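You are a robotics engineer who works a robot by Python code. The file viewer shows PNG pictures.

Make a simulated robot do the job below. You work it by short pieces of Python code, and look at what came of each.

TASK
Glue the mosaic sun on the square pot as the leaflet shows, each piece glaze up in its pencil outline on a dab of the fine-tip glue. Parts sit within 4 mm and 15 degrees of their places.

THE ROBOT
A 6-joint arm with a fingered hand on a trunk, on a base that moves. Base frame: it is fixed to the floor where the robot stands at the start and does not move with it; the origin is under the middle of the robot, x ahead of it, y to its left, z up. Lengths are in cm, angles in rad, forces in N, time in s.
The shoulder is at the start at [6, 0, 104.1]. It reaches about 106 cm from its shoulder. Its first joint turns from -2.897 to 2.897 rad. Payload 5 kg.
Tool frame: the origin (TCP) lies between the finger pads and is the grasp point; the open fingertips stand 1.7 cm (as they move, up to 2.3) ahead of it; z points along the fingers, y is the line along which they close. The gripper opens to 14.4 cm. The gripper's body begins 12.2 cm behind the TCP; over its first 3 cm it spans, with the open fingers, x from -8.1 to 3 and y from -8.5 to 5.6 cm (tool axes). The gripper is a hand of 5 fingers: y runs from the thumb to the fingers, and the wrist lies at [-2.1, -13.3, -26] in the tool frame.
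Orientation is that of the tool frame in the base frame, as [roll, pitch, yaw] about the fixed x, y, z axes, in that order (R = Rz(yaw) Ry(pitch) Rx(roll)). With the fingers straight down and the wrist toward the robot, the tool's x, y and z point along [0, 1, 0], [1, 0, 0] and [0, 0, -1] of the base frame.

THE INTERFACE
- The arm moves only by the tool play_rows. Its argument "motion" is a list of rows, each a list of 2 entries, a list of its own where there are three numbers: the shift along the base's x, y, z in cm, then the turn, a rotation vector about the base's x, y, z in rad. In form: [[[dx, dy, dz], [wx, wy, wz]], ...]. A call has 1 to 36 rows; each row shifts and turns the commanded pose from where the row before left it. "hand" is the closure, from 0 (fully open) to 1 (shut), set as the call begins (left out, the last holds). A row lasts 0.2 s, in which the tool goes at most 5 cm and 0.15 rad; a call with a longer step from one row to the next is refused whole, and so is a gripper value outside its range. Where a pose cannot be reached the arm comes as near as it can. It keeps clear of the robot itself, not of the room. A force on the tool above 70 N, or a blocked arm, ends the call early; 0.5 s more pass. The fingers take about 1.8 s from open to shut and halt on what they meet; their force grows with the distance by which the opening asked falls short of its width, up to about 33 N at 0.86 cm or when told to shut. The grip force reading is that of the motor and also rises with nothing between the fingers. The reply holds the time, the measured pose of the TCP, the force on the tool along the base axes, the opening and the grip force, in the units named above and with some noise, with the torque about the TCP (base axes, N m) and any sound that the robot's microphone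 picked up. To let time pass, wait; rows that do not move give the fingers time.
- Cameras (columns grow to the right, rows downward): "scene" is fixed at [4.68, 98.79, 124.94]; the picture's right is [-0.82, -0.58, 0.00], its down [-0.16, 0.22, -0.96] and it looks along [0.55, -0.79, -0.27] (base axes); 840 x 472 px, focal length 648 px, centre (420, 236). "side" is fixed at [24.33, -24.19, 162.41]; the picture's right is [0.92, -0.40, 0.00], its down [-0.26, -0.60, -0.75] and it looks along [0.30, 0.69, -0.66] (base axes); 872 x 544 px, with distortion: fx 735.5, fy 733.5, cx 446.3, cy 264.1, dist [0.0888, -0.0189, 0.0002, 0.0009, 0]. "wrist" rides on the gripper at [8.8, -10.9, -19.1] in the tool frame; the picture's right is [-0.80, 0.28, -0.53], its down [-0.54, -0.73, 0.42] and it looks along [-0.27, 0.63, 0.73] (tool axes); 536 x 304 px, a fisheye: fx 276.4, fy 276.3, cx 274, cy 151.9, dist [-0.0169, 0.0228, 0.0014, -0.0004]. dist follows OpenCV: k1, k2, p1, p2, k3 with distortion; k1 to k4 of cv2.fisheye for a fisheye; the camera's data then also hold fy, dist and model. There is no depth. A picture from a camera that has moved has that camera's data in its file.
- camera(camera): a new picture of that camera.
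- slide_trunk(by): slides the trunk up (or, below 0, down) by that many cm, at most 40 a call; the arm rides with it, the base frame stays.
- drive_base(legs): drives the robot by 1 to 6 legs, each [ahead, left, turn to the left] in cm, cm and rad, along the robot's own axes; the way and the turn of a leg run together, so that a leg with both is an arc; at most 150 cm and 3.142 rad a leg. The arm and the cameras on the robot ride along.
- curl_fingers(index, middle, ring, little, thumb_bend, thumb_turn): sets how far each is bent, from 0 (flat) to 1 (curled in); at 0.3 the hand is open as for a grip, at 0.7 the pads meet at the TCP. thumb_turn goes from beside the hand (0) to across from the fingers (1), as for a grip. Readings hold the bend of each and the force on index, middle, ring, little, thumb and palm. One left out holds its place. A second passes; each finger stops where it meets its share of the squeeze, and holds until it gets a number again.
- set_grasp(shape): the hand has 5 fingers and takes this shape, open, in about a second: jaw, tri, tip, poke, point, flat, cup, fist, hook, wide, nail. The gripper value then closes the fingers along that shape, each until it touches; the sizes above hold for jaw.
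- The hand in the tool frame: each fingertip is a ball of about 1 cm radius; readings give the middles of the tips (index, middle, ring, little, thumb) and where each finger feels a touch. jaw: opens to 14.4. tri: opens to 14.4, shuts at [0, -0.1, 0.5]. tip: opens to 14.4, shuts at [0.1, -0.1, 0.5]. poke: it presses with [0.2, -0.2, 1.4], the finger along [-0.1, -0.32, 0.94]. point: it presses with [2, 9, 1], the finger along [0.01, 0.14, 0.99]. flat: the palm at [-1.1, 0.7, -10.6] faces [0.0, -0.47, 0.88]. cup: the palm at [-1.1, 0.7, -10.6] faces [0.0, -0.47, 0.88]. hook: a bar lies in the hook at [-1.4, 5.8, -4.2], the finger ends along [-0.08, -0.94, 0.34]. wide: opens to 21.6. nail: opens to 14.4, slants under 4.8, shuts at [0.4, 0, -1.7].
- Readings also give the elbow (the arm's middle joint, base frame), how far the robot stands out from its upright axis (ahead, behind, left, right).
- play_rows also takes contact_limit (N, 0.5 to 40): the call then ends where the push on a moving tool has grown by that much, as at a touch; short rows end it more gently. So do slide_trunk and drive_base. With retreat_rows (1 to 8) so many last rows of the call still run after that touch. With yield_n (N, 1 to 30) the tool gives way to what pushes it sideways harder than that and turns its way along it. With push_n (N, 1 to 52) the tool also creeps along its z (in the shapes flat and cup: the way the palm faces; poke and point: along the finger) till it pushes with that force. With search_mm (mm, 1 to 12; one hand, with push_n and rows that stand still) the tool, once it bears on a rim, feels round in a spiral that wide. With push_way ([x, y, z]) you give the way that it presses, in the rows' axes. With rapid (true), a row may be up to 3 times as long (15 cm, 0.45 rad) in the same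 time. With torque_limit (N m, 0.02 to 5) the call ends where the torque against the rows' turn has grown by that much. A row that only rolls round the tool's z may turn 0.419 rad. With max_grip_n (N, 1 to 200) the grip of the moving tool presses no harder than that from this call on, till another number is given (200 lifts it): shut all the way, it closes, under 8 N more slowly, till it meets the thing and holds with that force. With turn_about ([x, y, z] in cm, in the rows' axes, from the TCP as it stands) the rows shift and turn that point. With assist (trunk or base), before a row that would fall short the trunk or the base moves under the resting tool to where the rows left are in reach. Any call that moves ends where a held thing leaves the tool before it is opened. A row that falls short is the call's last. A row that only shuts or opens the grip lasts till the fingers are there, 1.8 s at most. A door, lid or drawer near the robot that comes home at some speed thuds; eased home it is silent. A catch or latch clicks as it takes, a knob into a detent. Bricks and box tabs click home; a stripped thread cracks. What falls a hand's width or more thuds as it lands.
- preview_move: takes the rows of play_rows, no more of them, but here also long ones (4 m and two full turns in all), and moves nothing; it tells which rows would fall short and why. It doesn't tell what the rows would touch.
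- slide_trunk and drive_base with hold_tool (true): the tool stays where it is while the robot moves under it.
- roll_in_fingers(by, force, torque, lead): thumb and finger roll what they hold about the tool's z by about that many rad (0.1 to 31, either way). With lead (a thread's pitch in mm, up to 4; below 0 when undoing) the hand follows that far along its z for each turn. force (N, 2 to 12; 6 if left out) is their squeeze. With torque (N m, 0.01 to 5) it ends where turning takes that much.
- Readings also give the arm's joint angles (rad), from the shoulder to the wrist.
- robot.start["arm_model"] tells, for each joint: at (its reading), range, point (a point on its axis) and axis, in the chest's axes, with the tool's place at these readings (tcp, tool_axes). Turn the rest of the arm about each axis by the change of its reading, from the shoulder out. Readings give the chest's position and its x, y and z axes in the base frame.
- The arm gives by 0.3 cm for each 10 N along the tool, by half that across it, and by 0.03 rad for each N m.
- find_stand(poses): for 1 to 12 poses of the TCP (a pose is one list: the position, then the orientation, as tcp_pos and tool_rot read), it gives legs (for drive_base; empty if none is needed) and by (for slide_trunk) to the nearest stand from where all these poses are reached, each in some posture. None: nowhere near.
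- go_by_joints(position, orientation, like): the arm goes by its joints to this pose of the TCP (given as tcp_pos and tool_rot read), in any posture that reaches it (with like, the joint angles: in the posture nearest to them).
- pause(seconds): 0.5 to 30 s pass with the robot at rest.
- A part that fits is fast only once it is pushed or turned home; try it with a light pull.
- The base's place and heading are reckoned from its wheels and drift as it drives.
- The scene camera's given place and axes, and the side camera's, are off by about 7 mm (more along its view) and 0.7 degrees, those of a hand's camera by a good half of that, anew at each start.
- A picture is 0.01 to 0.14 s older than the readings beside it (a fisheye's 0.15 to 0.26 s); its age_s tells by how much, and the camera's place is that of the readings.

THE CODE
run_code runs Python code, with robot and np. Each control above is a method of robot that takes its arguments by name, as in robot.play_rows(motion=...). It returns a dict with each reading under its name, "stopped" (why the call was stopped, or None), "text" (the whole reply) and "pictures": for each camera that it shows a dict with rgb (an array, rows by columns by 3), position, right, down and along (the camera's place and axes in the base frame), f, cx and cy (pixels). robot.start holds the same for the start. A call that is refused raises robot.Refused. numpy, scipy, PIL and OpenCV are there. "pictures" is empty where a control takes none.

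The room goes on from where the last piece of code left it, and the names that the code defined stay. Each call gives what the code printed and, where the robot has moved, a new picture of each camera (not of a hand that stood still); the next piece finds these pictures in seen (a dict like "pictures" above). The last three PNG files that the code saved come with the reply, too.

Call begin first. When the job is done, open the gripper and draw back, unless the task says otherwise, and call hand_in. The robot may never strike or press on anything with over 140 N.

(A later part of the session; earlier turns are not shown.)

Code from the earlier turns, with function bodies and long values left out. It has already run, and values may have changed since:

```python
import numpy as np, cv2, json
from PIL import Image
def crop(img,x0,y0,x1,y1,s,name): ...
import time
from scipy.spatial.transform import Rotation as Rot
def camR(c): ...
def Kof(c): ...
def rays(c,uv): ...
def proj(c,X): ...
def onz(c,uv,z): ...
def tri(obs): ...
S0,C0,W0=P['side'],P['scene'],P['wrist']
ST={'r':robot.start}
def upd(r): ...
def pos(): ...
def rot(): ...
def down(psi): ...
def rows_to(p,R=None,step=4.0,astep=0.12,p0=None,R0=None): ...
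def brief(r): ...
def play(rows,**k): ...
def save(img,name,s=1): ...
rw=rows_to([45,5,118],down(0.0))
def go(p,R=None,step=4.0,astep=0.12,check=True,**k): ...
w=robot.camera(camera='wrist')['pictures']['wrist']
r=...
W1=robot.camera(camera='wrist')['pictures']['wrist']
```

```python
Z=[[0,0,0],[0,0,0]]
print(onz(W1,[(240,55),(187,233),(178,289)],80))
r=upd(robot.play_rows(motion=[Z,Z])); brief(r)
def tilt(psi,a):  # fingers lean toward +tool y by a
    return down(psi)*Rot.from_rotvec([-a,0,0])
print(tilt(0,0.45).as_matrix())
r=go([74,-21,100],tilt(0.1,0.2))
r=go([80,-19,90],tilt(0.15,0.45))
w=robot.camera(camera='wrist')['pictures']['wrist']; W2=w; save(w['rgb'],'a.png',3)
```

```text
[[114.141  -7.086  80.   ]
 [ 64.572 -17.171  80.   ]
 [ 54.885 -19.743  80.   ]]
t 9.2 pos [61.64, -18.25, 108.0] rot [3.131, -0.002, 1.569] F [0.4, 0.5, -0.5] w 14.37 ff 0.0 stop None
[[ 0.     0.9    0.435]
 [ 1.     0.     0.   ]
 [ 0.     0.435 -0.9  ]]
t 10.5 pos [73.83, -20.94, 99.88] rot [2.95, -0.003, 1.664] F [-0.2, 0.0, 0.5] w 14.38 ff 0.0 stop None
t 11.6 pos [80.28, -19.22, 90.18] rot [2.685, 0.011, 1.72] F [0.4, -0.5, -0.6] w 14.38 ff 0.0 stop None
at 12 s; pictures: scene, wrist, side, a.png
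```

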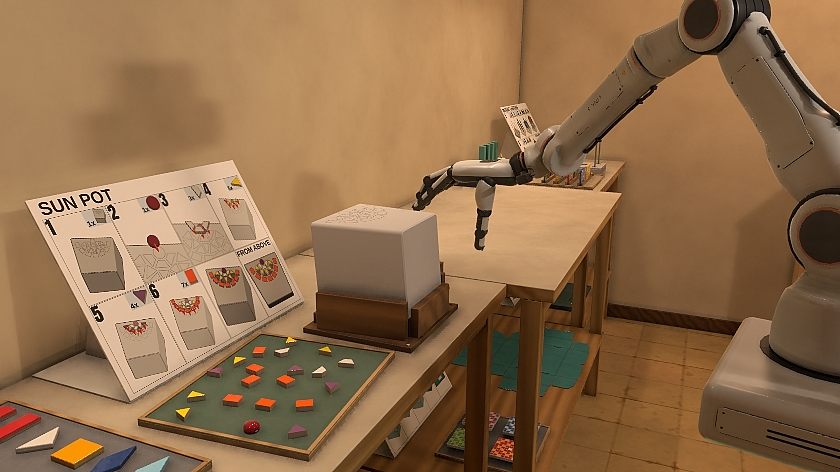

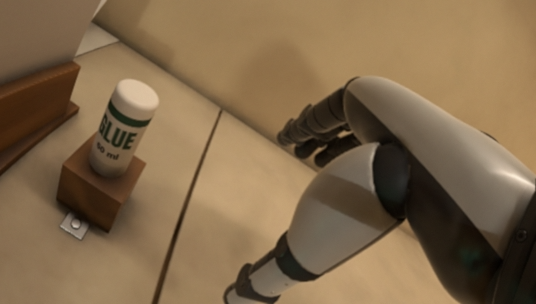

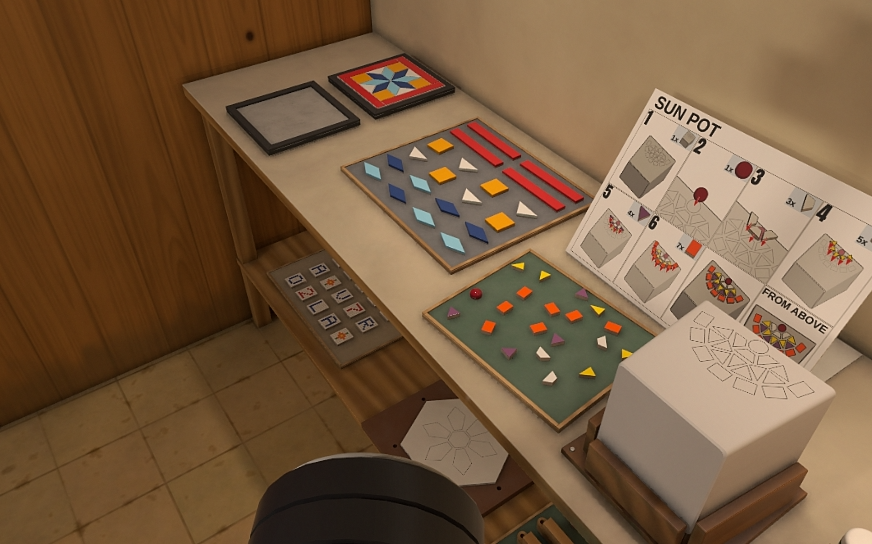

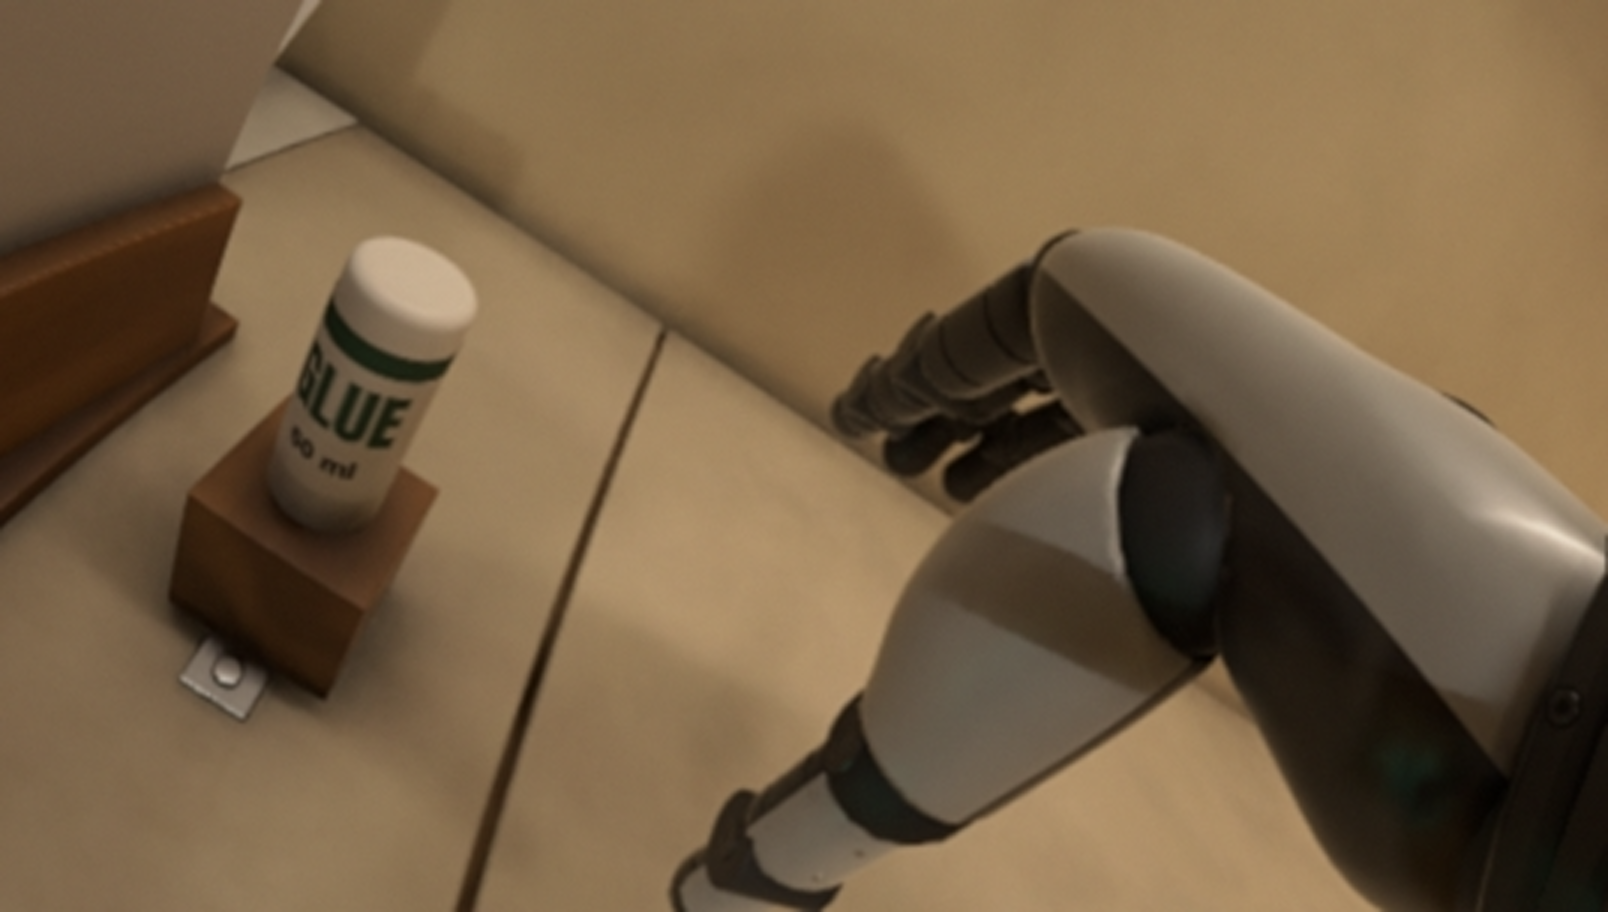

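```python
r=go([72,-22,108],tilt(0.1,0.1))
AM=robot.start['arm_model']
A_at=np.array(AM['at']);A_p=np.array(AM['point']);A_ax=np.array(AM['axis']);A_rg=np.array(AM['range'])
JI=[0,1,3,4,5,6]
def rod(a,t):
    a=a/np.linalg.norm(a);K=np.array([[0,-a[2],a[1]],[a[2],0,-a[0]],[-a[1],a[0],0]])
    return np.eye(3)+np.sin(t)*K+(1-np.cos(t))*K@K
def fk(q,full=False):
    R=np.eye(3);t=np.zeros(3);pts=[];axs=[]
    for j in JI:
        pts.append(R@A_p[j]+t);axs.append(R@A_ax[j]/np.linalg.norm(A_ax[j]))
        Rj=rod(A_ax[j],q[j]-A_at[j]); tj=A_p[j]-Rj@A_p[j]
        t=R@tj+t;R=R@Rj
    p=R@np.array(AM['tcp'])+t; Rt=R@np.array(AM['tool_axes']).T
    return (p,Rt,np.array(pts),np.array(axs)) if full else (p,Rt)
def ik(p,R,q0,it=40):
    q=np.array(q0,float).copy()
    for i in range(it):
        pp,RR,pts,axs=fk(q,True)
        e=np.r_[p-pp,20*Rot.from_matrix(R@RR.T).as_rotvec()]
        if np.linalg.norm(e)<0.02: return q,True
        J=np.r_[np.cross(axs,pp-pts).T,20*axs.T]
        dq=J.T@np.linalg.solve(J@J.T+0.3*np.eye(6),e)
        dq*=min(1,0.4/np.abs(dq).max())
        q[JI]+=dq; q=np.clip(q,A_rg[:,0],A_rg[:,1])
    return q,False
r=ST['r'];print(r['text'])
p,R=fk(np.array(r['joint angles']));print(p+np.array(r['chest position']),Rot.from_matrix(R).as_euler('xyz'))
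qref=np.array(r['joint angles'])
def yawrange(P,base,zc=104):
    out=[]
    p=np.array(P,float)-np.array([base[0],base[1],zc])
    az=np.arctan2(p[1],p[0]-6)
    q0=np.array([-az,0.3,0,1.6,0,0.9,-0.8]); q0,ok=ik(p,down(az).as_matrix(),q0,100)
    if not ok: return None
    for s in(-1,1):
        q=q0;a=0
        while abs(a)<4:
            q2,ok=ik(p,down(az+a+s*0.1).as_matrix(),q)
            if not ok or np.abs(q2-q).max()>0.6:break
            q=q2;a+=s*0.1
        out.append(int(np.degrees(az+a)))
    return out
pts={'trayNL':[57.5,50.4,82],'trayFL':[73,56,82],'trayFR':[80,36,82],'trayNR':[64,33,82],'pot':[78,14.5,100],'potup':[78,14.5,112],'glue':[77,-5.5,92]}
for base in [(0,0),(10,15),(15,20),(20,20),(20,15)]:
  for zc in (104,90,115):
    print(base,zc,{k:yawrange(v,base,zc) for k,v in pts.items()})
```

```text
t 13.1 pos [71.81, -21.94, 107.98] rot [3.04, -0.005, 1.665] F [-0.7, 0.7, -0.3] w 14.38 ff 0.0 stop None
clock: 13.1
tcp_pos: [71.81, -21.94, 107.98]
tool_rot: [3.04, -0.005, 1.665]
force: [-0.7, 0.7, -0.3]
ft_torque: [-0.01, -0.02, -0.03]
width: 14.38
finger_force: 0.0
shape: jaw
bend: [0.3, 0.3, 0.3, 0.3, 0.3, 0.97]
finger forces: [0.0, 0.1, 0.0, 0.1, 0.0, 0.1]
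fingertips: [[0.96, 8.13, 0.46], [-1.55, 8.23, 0.6], [-3.89, 8.34, -0.05], [-6.04, 8.02, -2.7], [-0.03, -8.28, 0.27]]
joint angles: [0.473, 0.332, 0.0, 1.422, 0.295, 0.934, -1.079]
elbow: [19.54, -6.92, 136.55]
joints allow a turn about the tool's z of: [2.269, -1.047]
trunk travel left (down, up): [-45.0, 14.0]
robot x, y, heading: [-0.07, -0.41, 0.004]
stands out: [82.4, 31.9, 31.9, 31.9]
chest position: [0.17, 0.02, 104.04]
chest axes: [[1.0, -0.0001, -0.0012], [0.0001, 1.0, 0.0002], [0.0012, -0.0002, 1.0]]
[ 71.993 -21.978 108.071] [ 3.038 -0.006  1.667]
(0, 0) 104 {'trayNL': [-64, 136], 'trayFL': [0, 62], 'trayFR': [-42, 77], 'trayNR': [-107, 144], 'pot': [-80, 85], 'potup': [-57, 62], 'glue': [-113, 87]}
(0, 0) 90 {'trayNL': [-58, 130], 'trayFL': [16, 45], 'trayFR': [-31, 66], 'trayNR': [-96, 138], 'pot': [-57, 62], 'potup': None, 'glue': [-96, 70]}
(0, 0) 115 {'trayNL': [44, 44], 'trayFL': [0, 62], 'trayFR': [-42, 71], 'trayNR': [29, 29], 'pot': [-91, 97], 'potup': [-80, 85], 'glue': [-119, 92]}
(10, 15) 104 {'trayNL': [40, 40], 'trayFL': [-84, 138], 'trayFR': [-119, 132], 'trayNR': [-71, 140], 'pot': [-132, 114], 'potup': [-109, 102], 'glue': [-161, 96]}
(10, 15) 90 {'trayNL': [-182, 155], 'trayFL': [-73, 127], 'trayFR': [-102, 127], 'trayNR': [-202, 135], 'pot': [-109, 96], 'potup': [-80, 62], 'glue': [-133, 84]}
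(10, 15) 115 {'trayNL': [-56, 252], 'trayFL': [35, 35], 'trayFR': [18, 132], 'trayNR': [-82, 226], 'pot': [-160, 114], 'potup': [-132, 114], 'glue': [-18, 101]}
(15, 20) 104 {'trayNL': [39, 160], 'trayFL': [34, 155], 'trayFR': [15, 135], 'trayNR': [16, 228], 'pot': [-154, 109], 'potup': [-125, 103], 'glue': [-179, 90]}
(15, 20) 90 {'trayNL': [-183, 154], 'trayFL': [-102, 149], 'trayFR': [-128, 129], 'trayNR': [-206, 131], 'pot': [-120, 97], 'potup': [-97, 74], 'glue': [-144, 84]}
(15, 20) 115 {'trayNL': [-63, 246], 'trayFL': [34, 34], 'trayFR': [15, 232], 'trayNR': [-86, 217], 'pot': [-228, 114], 'potup': [-154, 109], 'glue': [-24, -24]}
(20, 20) 104 {'trayNL': [43, 255], 'trayFL': [37, 37], 'trayFR': [16, 16], 'trayNR': None, 'pot': [-229, 108], 'potup': [-132, 102], 'glue': [-250, 88]}
(20, 20) 90 {'trayNL': [-179, 158], 'trayFL': [-117, 152], 'trayFR': [-206, 131], 'trayNR': [-198, 133], 'pot': [-126, 102], 'potup': [-103, 85], 'glue': [-158, 82]}
(20, 20) 115 {'trayNL': [-59, 244], 'trayFL': [-59, 255], 'trayFR': [-80, 228], 'trayNR': None, 'pot': [-223, 114], 'potup': [-229, 108], 'glue': [-26, -26]}
(20, 15) 104 {'trayNL': [48, 168], 'trayFL': [41, 161], 'trayFR': [21, 21], 'trayNR': None, 'pot': [-224, 114], 'potup': [-126, 108], 'glue': [-245, 98]}
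(20, 15) 90 {'trayNL': [-175, 162], 'trayFL': [-102, 155], 'trayFR': [-139, 135], 'trayNR': [-192, 139], 'pot': [-120, 108], 'potup': [-97, 91], 'glue': [-159, 92]}
(20, 15) 115 {'trayNL': [-54, 254], 'trayFL': [41, 41], 'trayFR': [-76, 238], 'trayNR': None, 'pot': [-218, 119], 'potup': [-224, 114], 'glue': [-21, 98]}
at 13 s; pictures: scene, wrist, side
```

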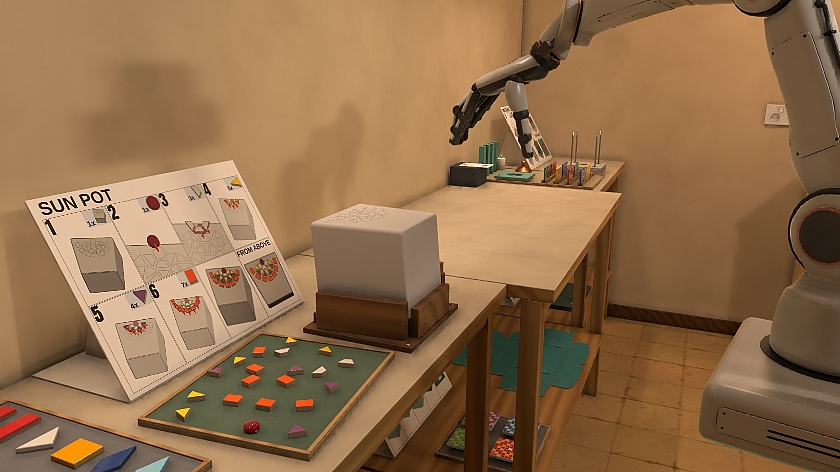

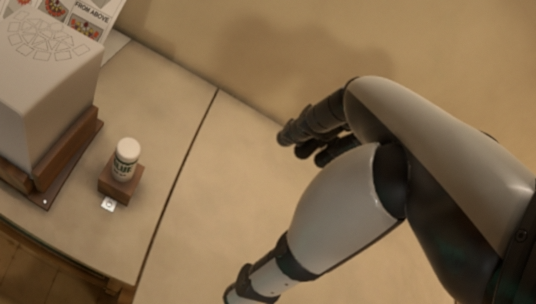

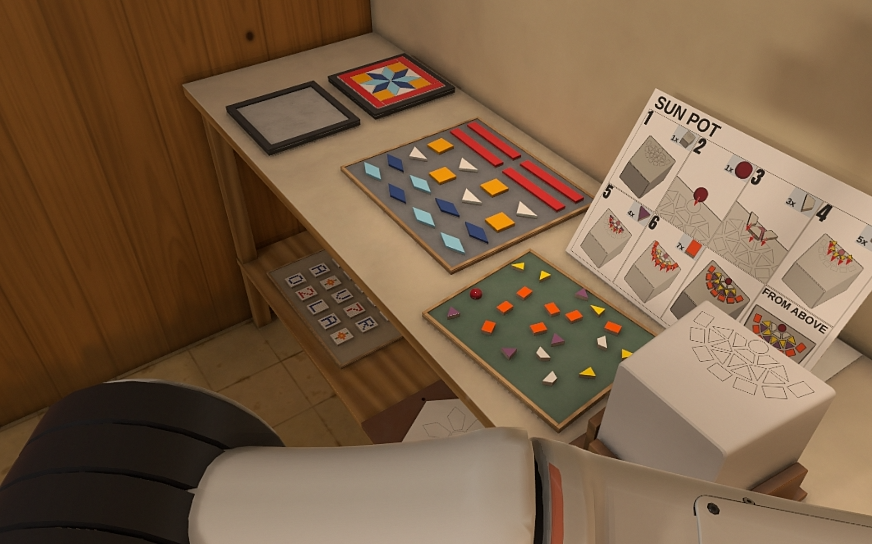

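```python
r=go([58,-26,114],down(-0.2))
def shot(cam,n=1):
    acc=None
    for i in range(n):
        c=robot.camera(camera=cam)['pictures'][cam]
        acc=c['rgb'].astype(np.float32) if acc is None else acc+c['rgb']
    c=dict(c); c['rgb']=np.clip(acc/n+0.5,0,255).astype(np.uint8); c['fl']=acc/n
    return c
def rect(c,cx,cy,z,hw,hh,ppc,ang=0.0,key='rgb'):
    # top view: picture up = heading ang, picture right = heading ang-90deg
    u=(np.arange(int(2*hw*ppc))+0.5)/ppc-hw; v=(np.arange(int(2*hh*ppc))+0.5)/ppc-hh
    U,V=np.meshgrid(u,v); f=np.array([np.cos(ang),np.sin(ang)]); rt=np.array([np.sin(ang),-np.cos(ang)])
    X=np.stack([cx+U*rt[0]-V*f[0],cy+U*rt[1]-V*f[1],np.full_like(U,z)],-1)
    uv=proj(c,X.reshape(-1,3)).reshape(U.shape+(2,)).astype(np.float32)
    return cv2.remap(c[key],uv[...,0],uv[...,1],cv2.INTER_CUBIC)
t0=time.time(); S1=shot('side',6); print(time.time()-t0); C1=shot('scene',6)
print(robot.pause(seconds=0.5)['clock'])
save(rect(S0,77,14.5,97.9,9.5,6.5,70,0.23),'a.png')
save(rect(S1,69,42.5,80.9,16,13.5,40,0.3),'b.png')
save(rect(C1,69,42.5,80.9,16,13.5,40,0.3),'c.png')
```

```text
t 14.3 pos [58.08, -25.85, 113.92] rot [3.134, -0.007, 1.38] F [1.0, 0.3, -0.7] w 14.38 ff 0.0 stop None
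6.465773582458496
14.8
at 15 s; pictures: scene, wrist, side, a.png, b.png, c.png
```

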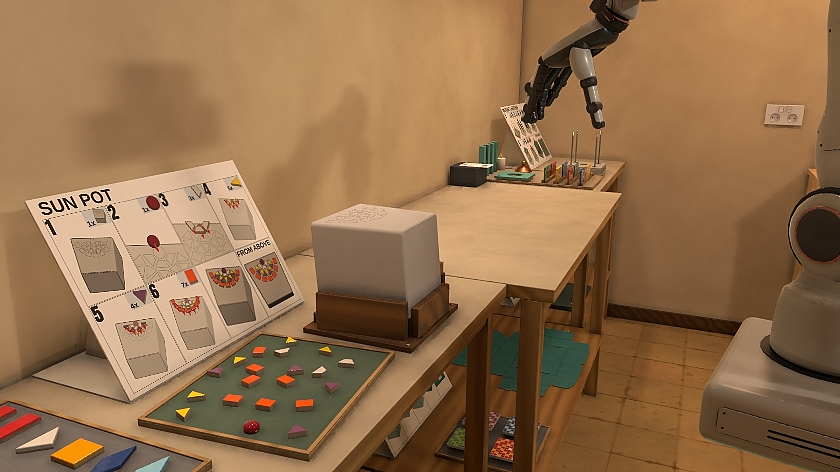

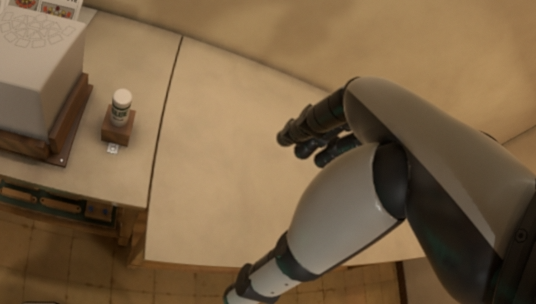

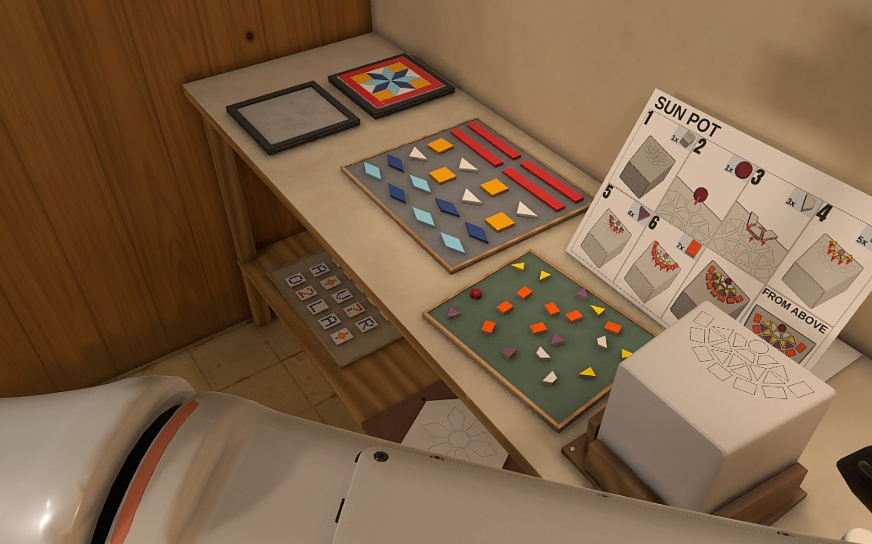

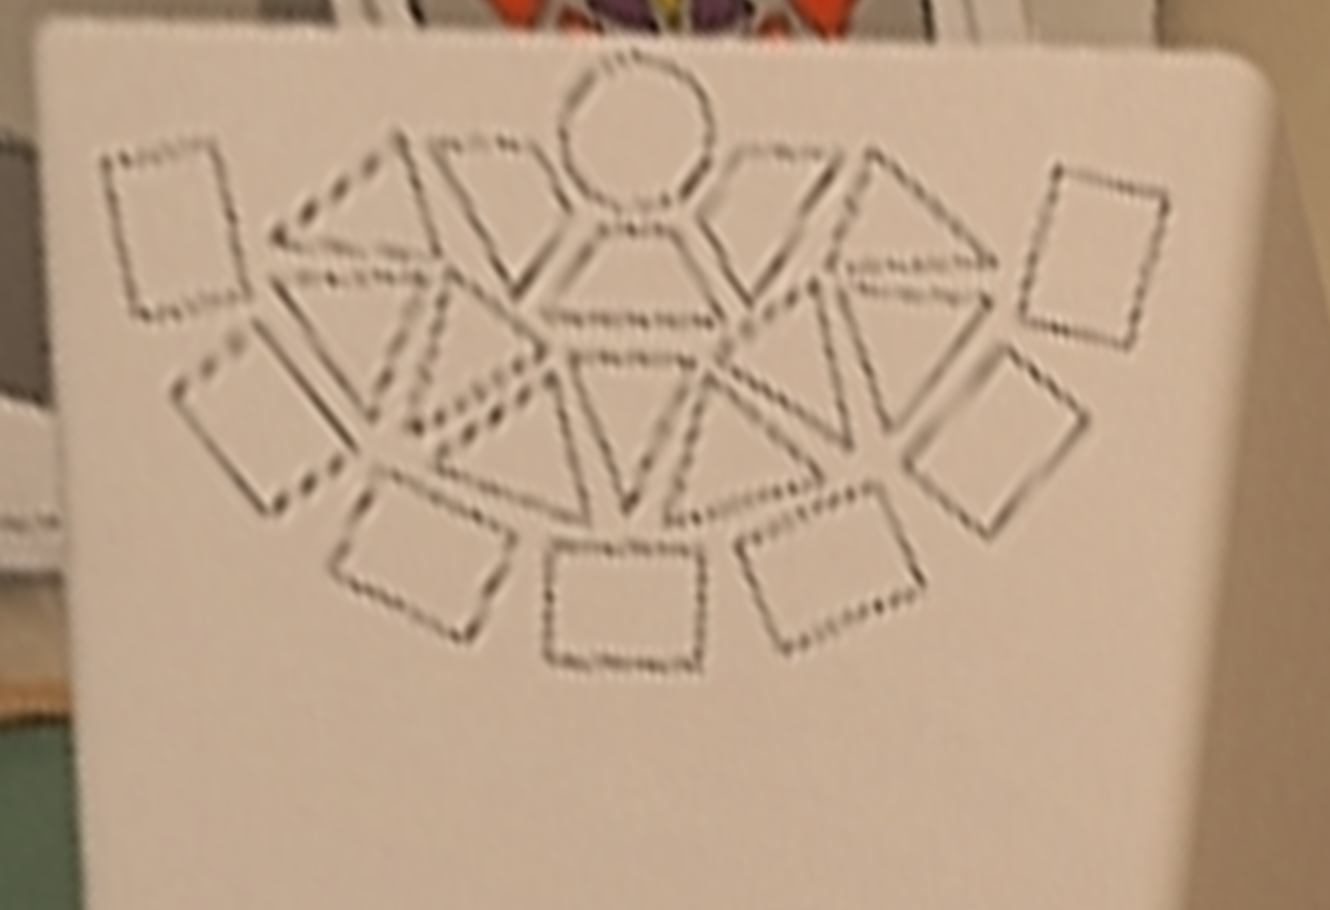

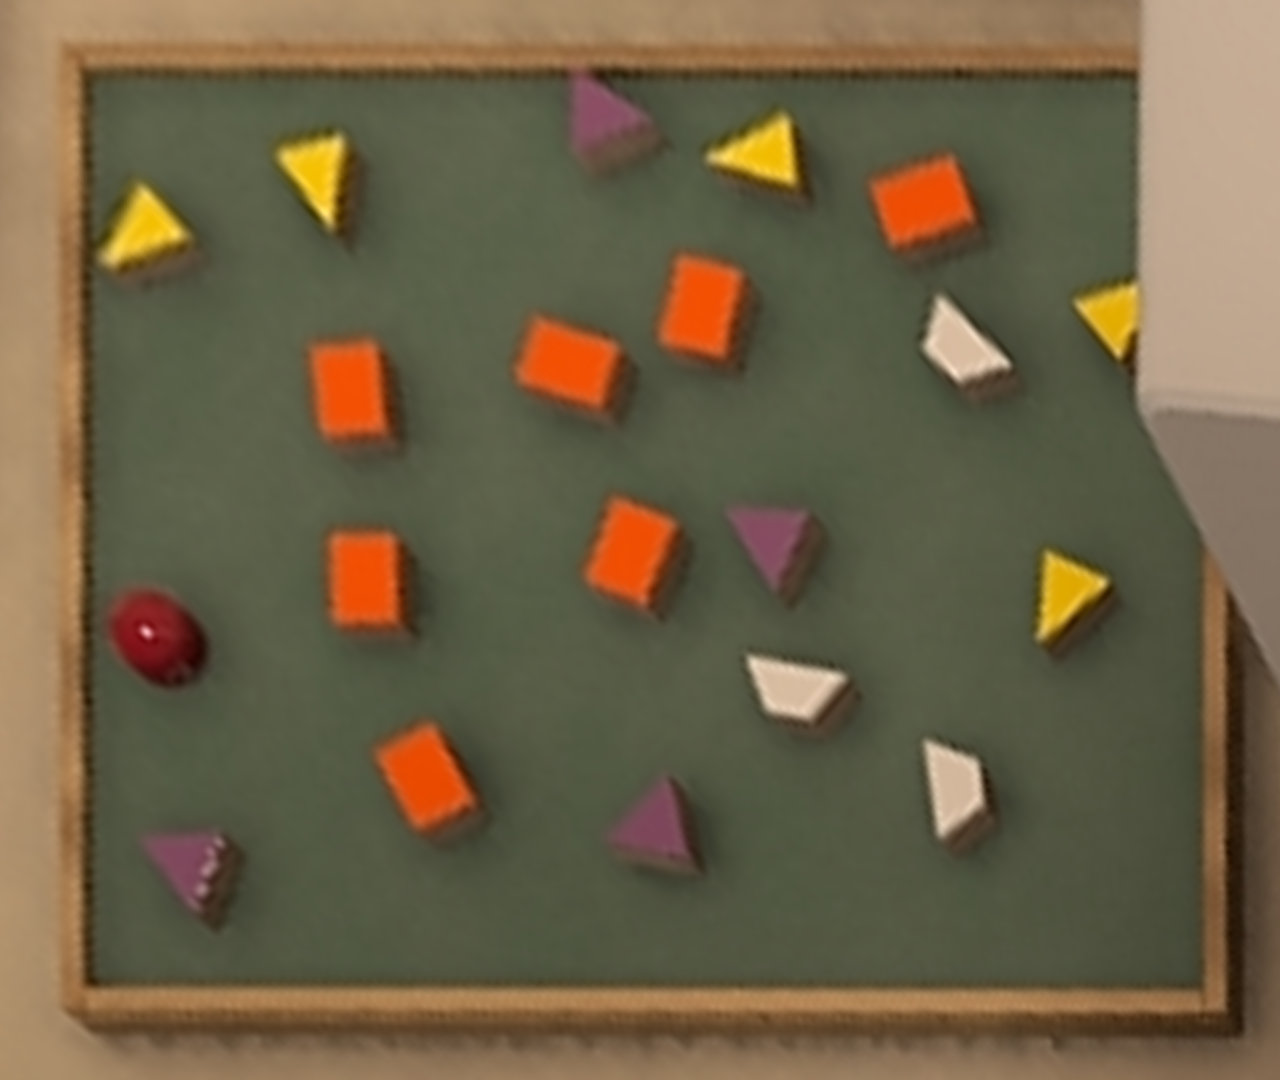

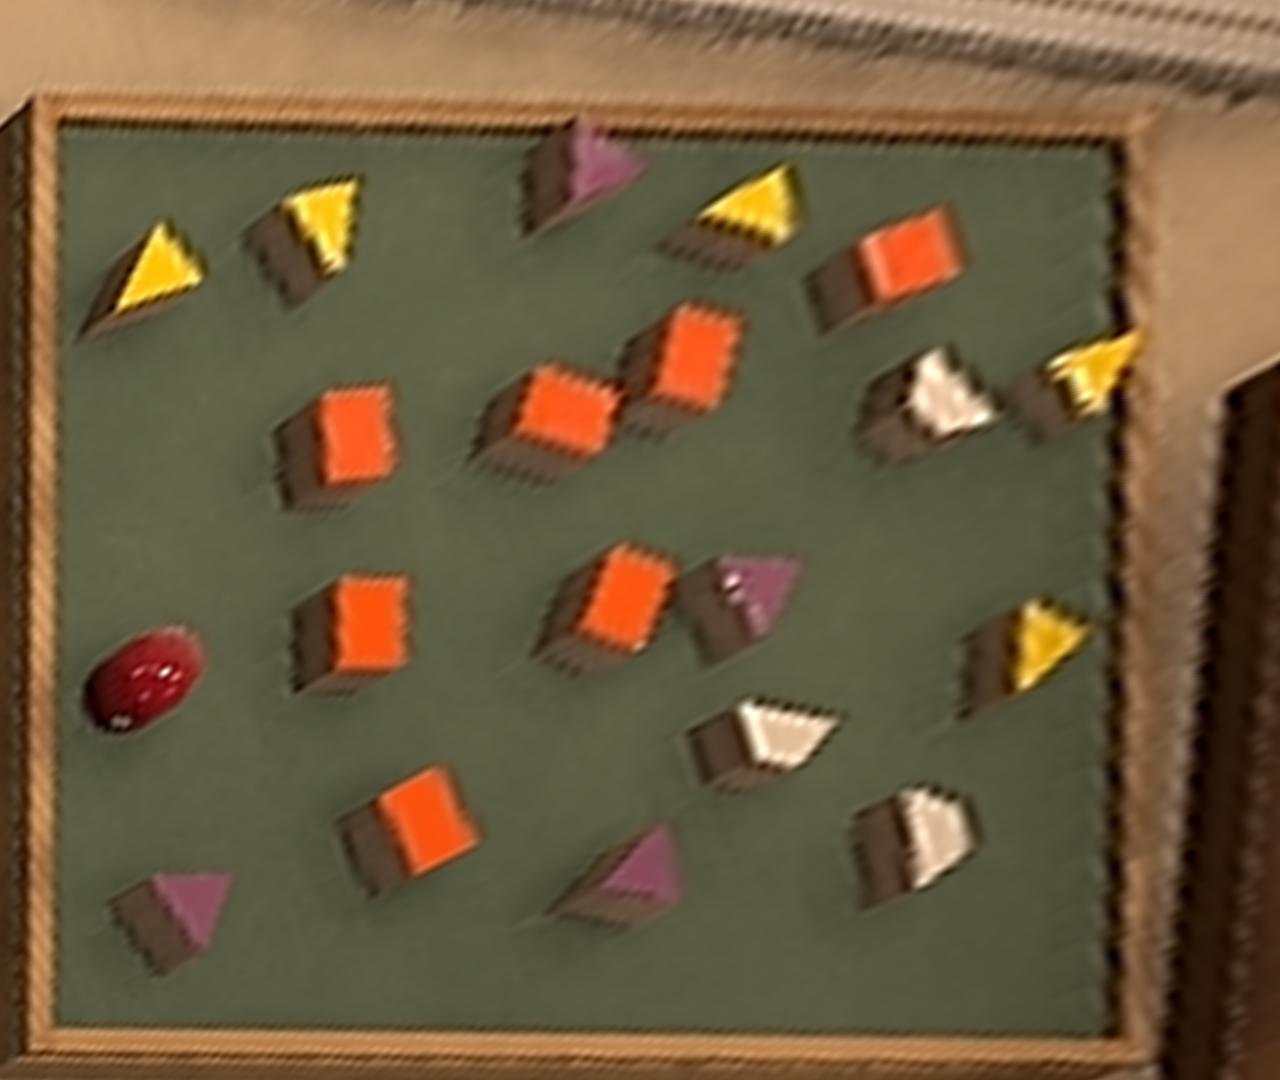

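```python
pts={'trayNL':[57.5,50.4,82],'trayNLup':[58,48,100],'trayFL':[73,56,82],'trayFR':[78,32,82],'trayNR':[64,33,82],'pot':[78,14.5,100],'potup':[78,14.5,106],'glue':[77,-5.5,92],'gpot':[78,14,112]}
for base in [(10,12),(14,12),(14,16),(16,20)]:
  for zc in (92,96,100):
    print(base,zc,{k:yawrange(v,base,zc) for k,v in pts.items()})
```

```text
(10, 12) 92 {'trayNL': [-180, 157], 'trayNLup': [-79, 149], 'trayFL': [-65, 123], 'trayFR': [-113, 132], 'trayNR': [-199, 138], 'pot': [-106, 105], 'potup': [-95, 88], 'glue': [-136, 92], 'gpot': [-84, 70]}
(10, 12) 96 {'trayNL': [-180, 163], 'trayNLup': [-91, 149], 'trayFL': [-71, 129], 'trayFR': [-119, 132], 'trayNR': [-194, 143], 'pot': [-118, 111], 'potup': [-106, 99], 'glue': [-147, 92], 'gpot': [-95, 82]}
(10, 12) 100 {'trayNL': [42, 163], 'trayNLup': [-102, 155], 'trayFL': [-71, 129], 'trayFR': [-125, 132], 'trayNR': [23, 143], 'pot': [-123, 111], 'potup': [-112, 105], 'glue': [-153, 98], 'gpot': [-101, 93]}
(14, 12) 92 {'trayNL': [-177, 160], 'trayNLup': [-82, 152], 'trayFL': [-80, 142], 'trayFR': [-129, 133], 'trayNR': [-192, 140], 'pot': [-117, 111], 'potup': [-100, 99], 'glue': [-148, 91], 'gpot': [-89, 87]}
(14, 12) 96 {'trayNL': [-172, 166], 'trayNLup': [-94, 158], 'trayFL': [-80, 142], 'trayFR': [-141, 133], 'trayNR': [-192, 145], 'pot': [-123, 111], 'potup': [-112, 105], 'glue': [-160, 97], 'gpot': [-101, 99]}
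(14, 12) 100 {'trayNL': [45, 166], 'trayNLup': [-111, 158], 'trayFL': [-86, 148], 'trayFR': [-204, 139], 'trayNR': [25, 25], 'pot': [-135, 117], 'potup': [-117, 111], 'glue': [-171, 97], 'gpot': [-106, 105]}
(14, 16) 92 {'trayNL': [-180, 157], 'trayNLup': [-91, 148], 'trayFL': [-89, 145], 'trayFR': [-139, 130], 'trayNR': [-196, 135], 'pot': [-121, 107], 'potup': [-104, 95], 'glue': [-146, 88], 'gpot': [-93, 83]}
(14, 16) 96 {'trayNL': [-175, 162], 'trayNLup': [-103, 154], 'trayFL': [-94, 151], 'trayFR': [-208, 130], 'trayNR': [-196, 141], 'pot': [-127, 107], 'potup': [-116, 101], 'glue': [-158, 93], 'gpot': [-105, 95]}
(14, 16) 100 {'trayNL': [42, 162], 'trayNLup': [-126, 154], 'trayFL': [-100, 151], 'trayFR': [-208, 135], 'trayNR': [21, 21], 'pot': [-138, 113], 'potup': [-121, 107], 'glue': [-169, 93], 'gpot': [-110, 101]}
(16, 20) 92 {'trayNL': [-177, 155], 'trayNLup': [-99, 146], 'trayFL': [-108, 149], 'trayFR': [-211, 126], 'trayNR': [-200, 131], 'pot': [-125, 103], 'potup': [-114, 97], 'glue': [-156, 83], 'gpot': [-103, 85]}
(16, 20) 96 {'trayNL': [-177, 160], 'trayNLup': [-116, 152], 'trayFL': [-119, 149], 'trayFR': [-211, 132], 'trayNR': [-200, 131], 'pot': [-137, 103], 'potup': [-120, 103], 'glue': [-162, 89], 'gpot': [-109, 91]}
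(16, 20) 100 {'trayNL': [40, 40], 'trayNLup': [-185, 152], 'trayFL': [-130, 155], 'trayFR': [-205, 132], 'trayNR': [17, 17], 'pot': [-148, 108], 'potup': [-131, 103], 'glue': [-173, 89], 'gpot': [-120, 97]}
at 15 s; pictures: none, as the robot has not moved
```

```python
r=go([55,-14,120],down(-0.1))
r=upd(robot.drive_base(legs=[[0,14,0],[13,0,0.0]])); brief(r); print(r['robot x, y, heading'])
r=upd(robot.slide_trunk(by=-9)); brief(r)
r=upd(robot.set_grasp(shape='nail')); print(r['text'])
```

```text
t 16.1 pos [55.06, -14.18, 120.14] rot [-3.135, 0.005, 1.466] F [1.0, -0.4, 0.0] w 14.38 ff 0.1 stop None
t 18.6 pos [68.15, 0.22, 120.13] rot [-3.131, 0.005, 1.47] F [-0.4, 0.9, -0.5] w 14.38 ff 0.0 stop None
[13.07, 14.18, -0.006]
t 20.3 pos [67.94, 0.31, 111.15] rot [-3.132, 0.005, 1.467] F [0.0, 0.3, -0.7] w 14.38 ff 0.1 stop None
clock: 21.2
tcp_pos: [67.92, 0.31, 111.13]
tool_rot: [-3.132, 0.005, 1.467]
force: [0.1, 0.0, 0.3]
ft_torque: [-0.01, -0.01, -0.02]
width: 13.61
finger_force: 0.1
shape: nail
bend: [0.31, 0.92, 0.94, 0.93, 0.31, 0.97]
finger forces: [0.0, 0.0, 0.0, 0.1, 0.0, 0.1]
fingertips: [[0.05, 8.18, 0.39], [-1.34, -0.51, -6.55], [-3.61, -0.99, -7.68], [-5.25, -1.33, -8.11], [-0.03, -8.28, 0.27]]
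joint angles: [0.394, -0.168, 0.0, 1.67, -0.134, 1.21, -0.674]
elbow: [17.19, 15.0, 130.54]
trunk travel left (down, up): [-36.0, 23.0]
robot x, y, heading: [13.07, 14.18, -0.006]
stands out: [64.4, 31.9, 31.9, 31.9]
chest position: [13.12, 14.38, 95.05]
chest axes: [[1.0, 0.0004, -0.0005], [-0.0004, 1.0, -0.0001], [0.0005, 0.0001, 1.0]]
at 21 s; pictures: scene, wrist, side
```

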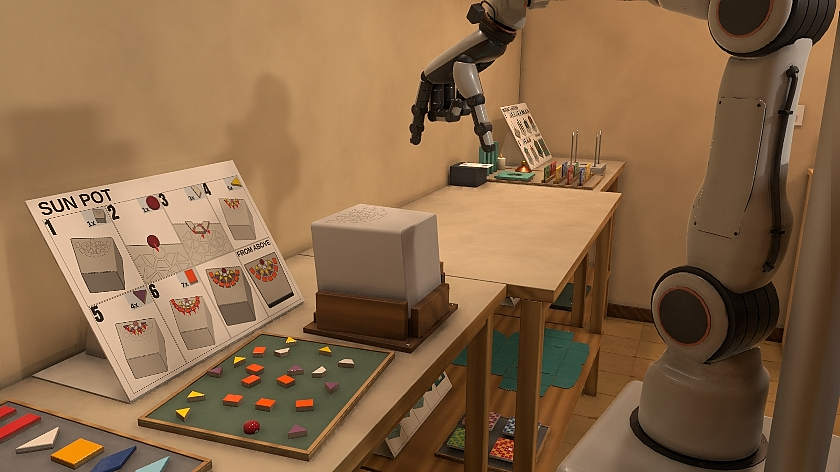

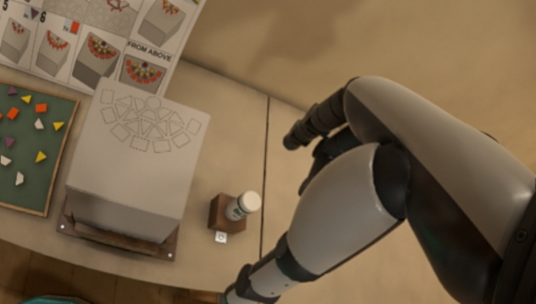

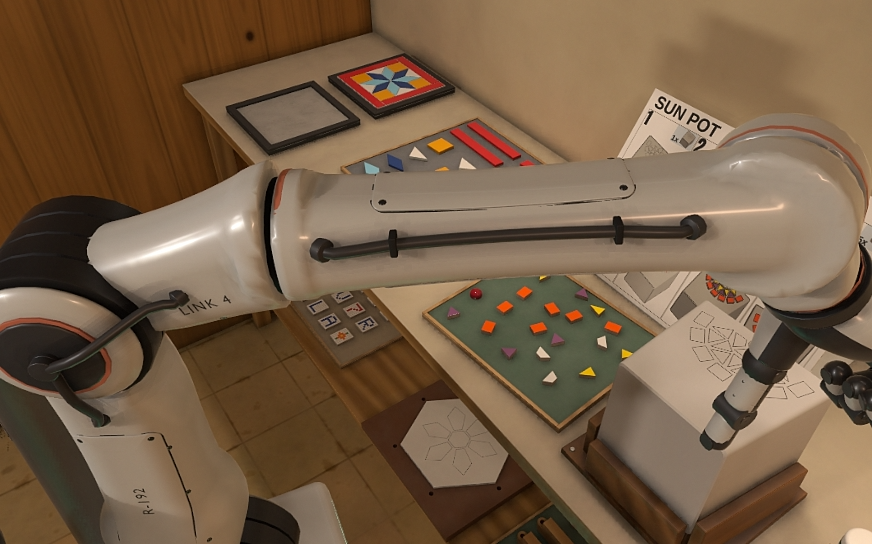

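```python
r=go([66,10,108],down(0.2))
NT=[]
for h in (0.5,0.6,0.7,0.75,0.8,0.85,0.9,0.95,1.0,0.85):
    r=upd(robot.play_rows(motion=[Z]*3,hand=h,max_grip_n=5))
    print(h,r['width'],r['finger_force'],r['fingertips'][0],r['fingertips'][4],r['bend'],r['clock'])
w=shot('wrist',3);s=shot('side',3);c=shot('scene',3)
def cropat(c,X,h,s,name=None,key='rgb'):
    u,v=proj(c,X)[0]; M=np.array([[s,0,h*s-u*s],[0,s,h*s-v*s]])
    im=cv2.warpAffine(c[key],M,(int(2*h*s),int(2*h*s)),flags=cv2.INTER_CUBIC)
    if name: Image.fromarray(im).save(name)
    return im
cropat(w,pos(),70,7,'a.png');cropat(s,pos(),70,7,'b.png');cropat(c,pos(),50,10,'c.png');
```

```text
t 24.5 pos [66.13, 9.85, 108.08] rot [3.136, 0.0, 1.774] F [-0.6, 0.3, 0.3] w 13.65 ff 0.0 stop None
0.5 7.21 0.1 [0.0, 4.62, 0.66] [0.01, -4.73, 0.34] [0.5, 0.93, 0.95, 0.96, 0.5, 1.0] 26.7
0.6 5.74 0.1 [-0.01, 3.78, -0.69] [-0.05, -4.04, -0.92] [0.59, 0.93, 0.95, 0.96, 0.48, 1.0] 28.0
0.7 4.24 0.1 [0.24, 3.26, -1.63] [0.25, -3.29, -1.73] [0.69, 0.93, 0.95, 0.96, 0.48, 1.0] 29.5
0.75 3.56 0.0 [0.23, 2.8, -1.61] [0.32, -2.82, -1.79] [0.71, 0.93, 0.95, 0.96, 0.48, 1.0] 31.0
0.8 2.96 0.1 [0.28, 2.54, -1.59] [0.33, -2.67, -1.85] [0.71, 0.93, 0.95, 0.96, 0.48, 1.0] 32.4
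0.85 2.3 0.0 [0.4, 2.11, -1.7] [0.27, -2.26, -1.85] [0.72, 0.93, 0.95, 0.96, 0.49, 1.0] 34.1
0.9 1.57 0.1 [0.34, 1.73, -1.63] [0.31, -1.89, -1.81] [0.73, 0.93, 0.95, 0.96, 0.51, 1.0] 35.5
0.95 0.71 0.0 [0.41, 1.37, -1.56] [0.29, -1.52, -1.63] [0.74, 0.93, 0.95, 0.96, 0.54, 1.0] 37.2
1.0 0.0 5.2 [0.62, 0.78, -1.53] [0.28, -0.91, -1.8] [0.75, 0.98, 0.99, 1.0, 0.57, 1.0] 38.5
0.85 2.13 0.2 [0.28, 2.02, -1.67] [0.32, -2.2, -1.77] [0.72, 0.93, 0.95, 0.96, 0.48, 1.0] 39.9
at 40 s; pictures: scene, wrist, side, a.png, b.png, c.png
```

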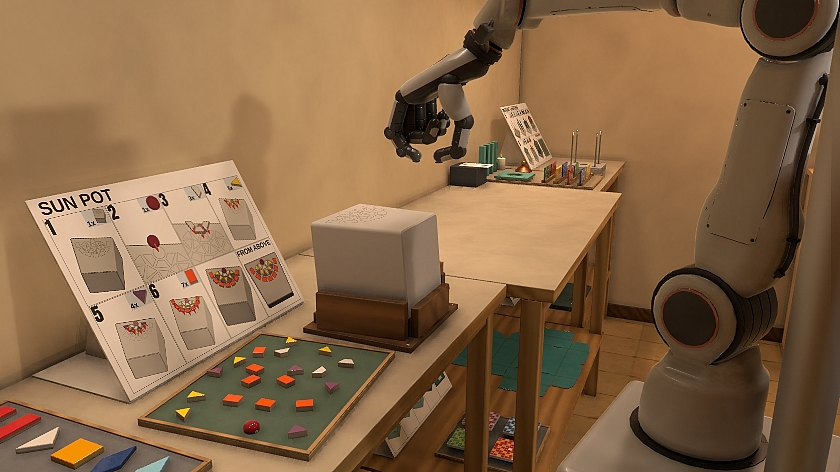

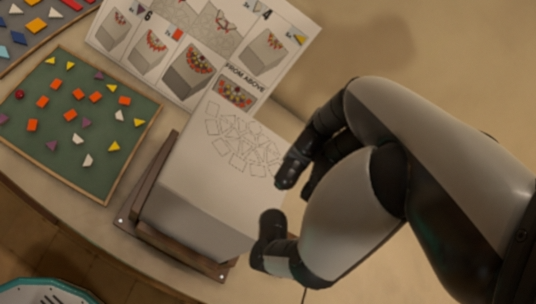

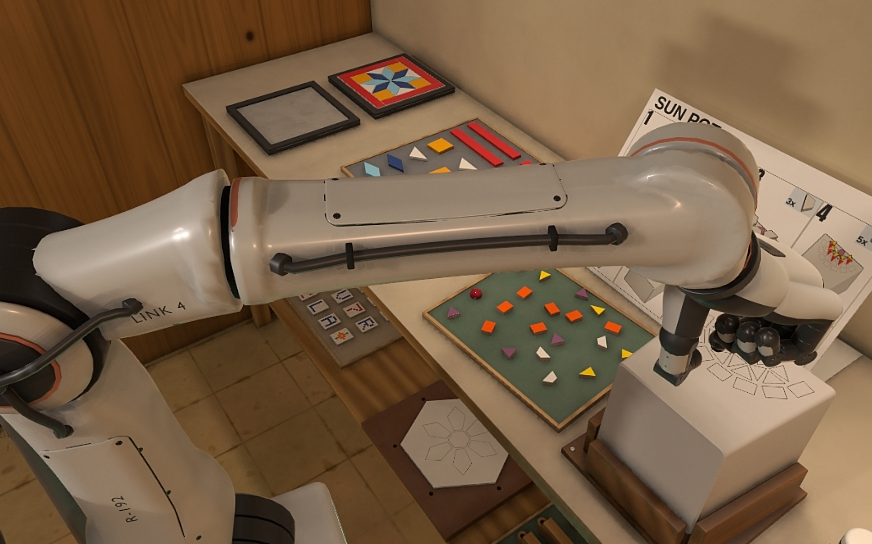

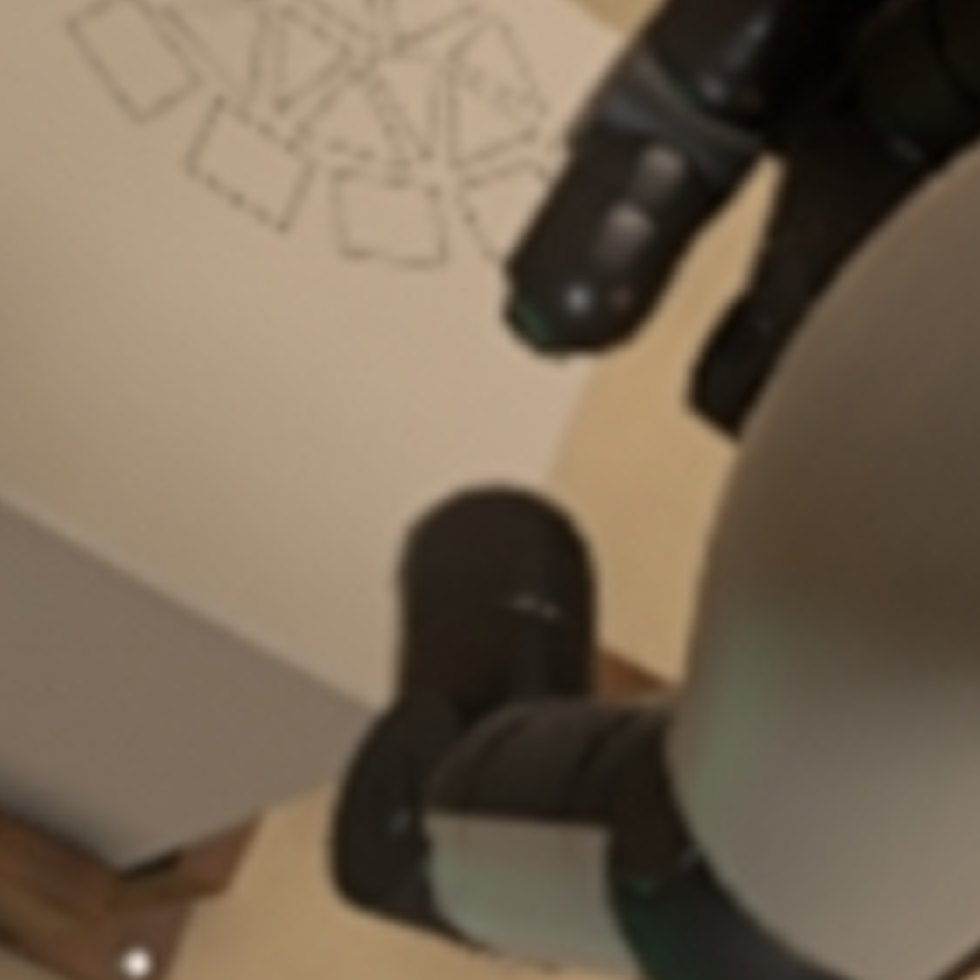

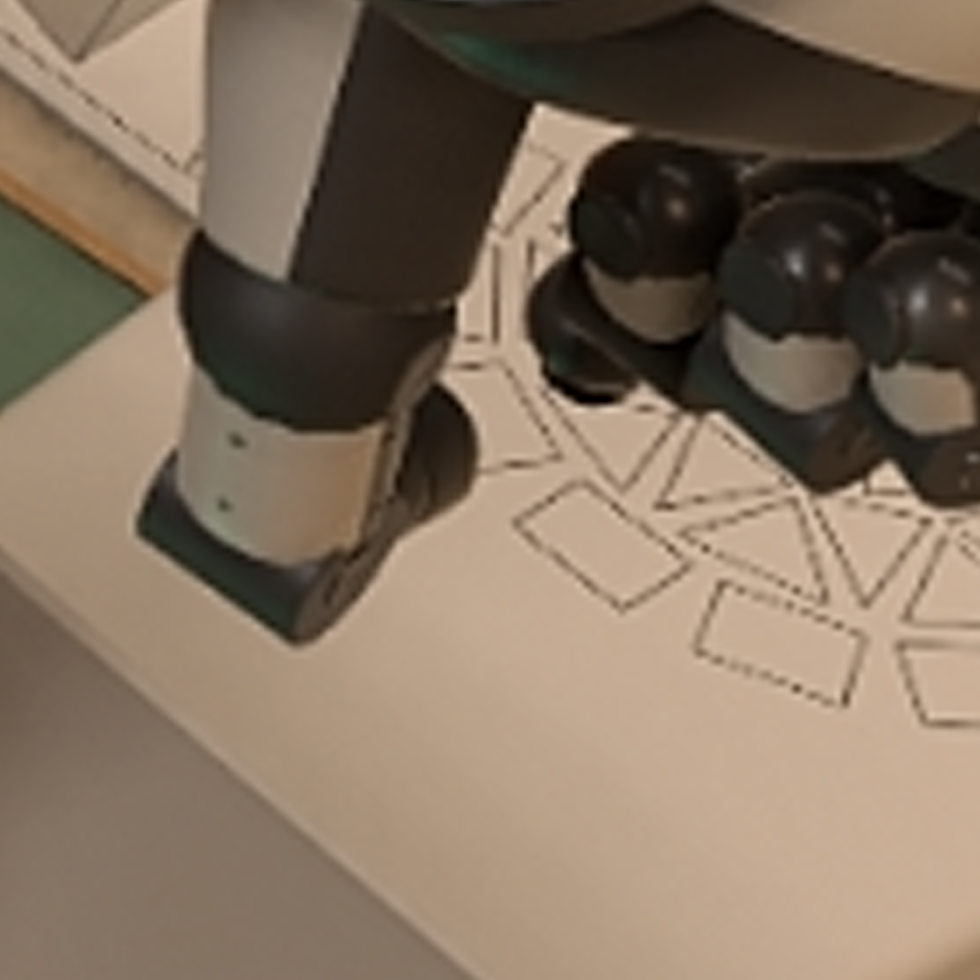

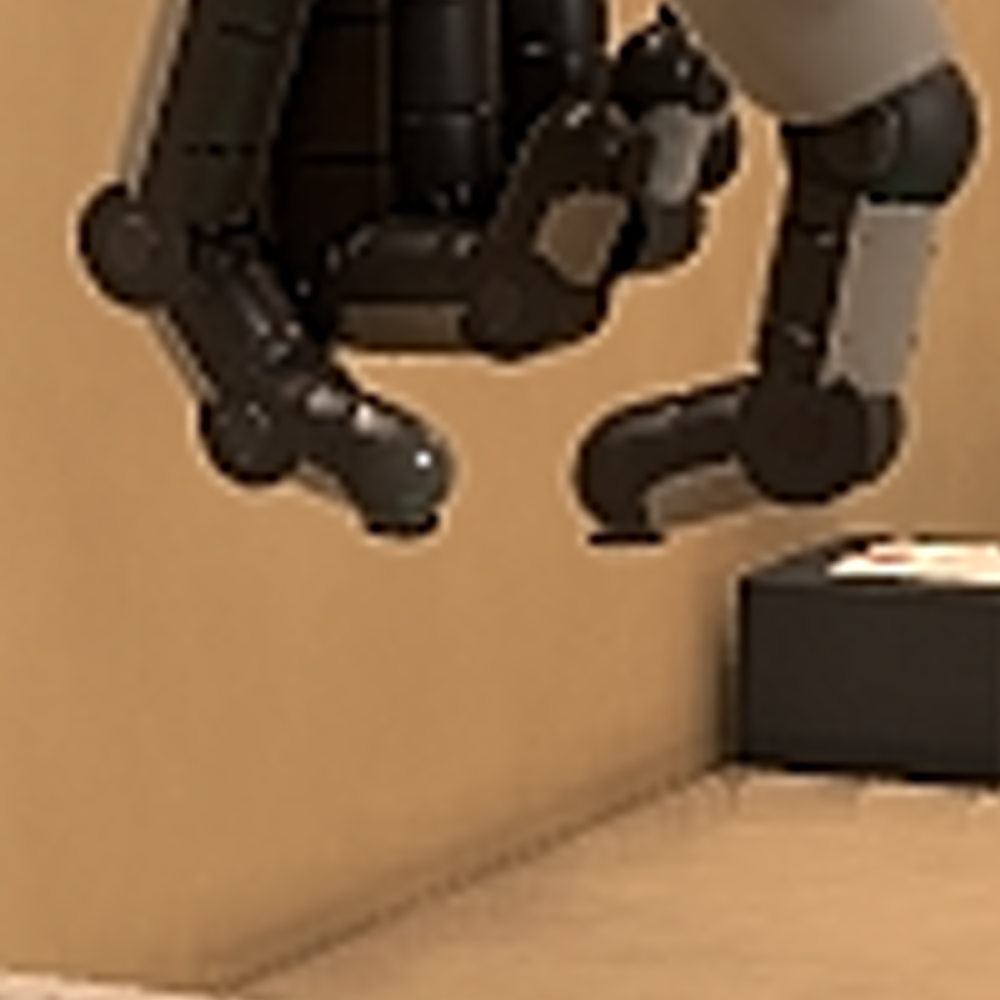

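```python
r=go([58,42,114],down(0.6))
r=go([40,66,117],down(0.8))
r=go([19,78,120],down(0.65))
c=shot('scene',3); N1=(c,dict(ST['r']))
cropat(c,pos()+[0,0,1.5],130,4.5,'a.png');
print(ST['r']['text'])
```

```text
t 42.3 pos [58.18, 42.19, 113.91] rot [-3.139, 0.008, 2.163] F [-0.2, 0.1, -0.1] w 2.13 ff 0.1 stop None
t 45.2 pos [39.91, 65.67, 117.04] rot [-3.137, -0.008, 2.371] F [1.6, 0.1, 0.4] w 2.13 ff 0.0 stop None
t 47.1 pos [18.89, 78.13, 120.24] rot [3.137, 0.004, 2.224] F [-0.6, 0.6, -1.2] w 2.13 ff 0.1 stop None
clock: 47.1
tcp_pos: [18.89, 78.13, 120.24]
tool_rot: [3.137, 0.004, 2.224]
force: [-0.6, 0.6, -1.2]
ft_torque: [0.04, 0.02, 0.02]
width: 2.13
finger_force: 0.1
shape: nail
bend: [0.72, 0.93, 0.95, 0.96, 0.48, 1.0]
finger forces: [0.0, 0.0, 0.0, 0.1, 0.1, 0.0]
fingertips: [[0.28, 2.02, -1.67], [-1.16, -0.46, -6.72], [-3.59, -1.0, -7.91], [-5.15, -1.13, -8.89], [0.32, -2.2, -1.77]]
joint angles: [-1.745, 0.459, 0.0, 0.667, -1.257, 2.044, 0.25]
elbow: [15.75, 33.28, 125.01]
joints allow a turn about the tool's z of: [0.175, -1.745]
trunk travel left (down, up): [-36.0, 23.0]
robot x, y, heading: [13.08, 14.17, -0.006]
stands out: [31.9, 31.9, 69.7, 31.9]
chest position: [13.07, 14.37, 95.21]
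chest axes: [[1.0, 0.0004, 0.0005], [-0.0004, 1.0, -0.002], [-0.0005, 0.002, 1.0]]
at 47 s; pictures: scene, wrist, side, a.png
```

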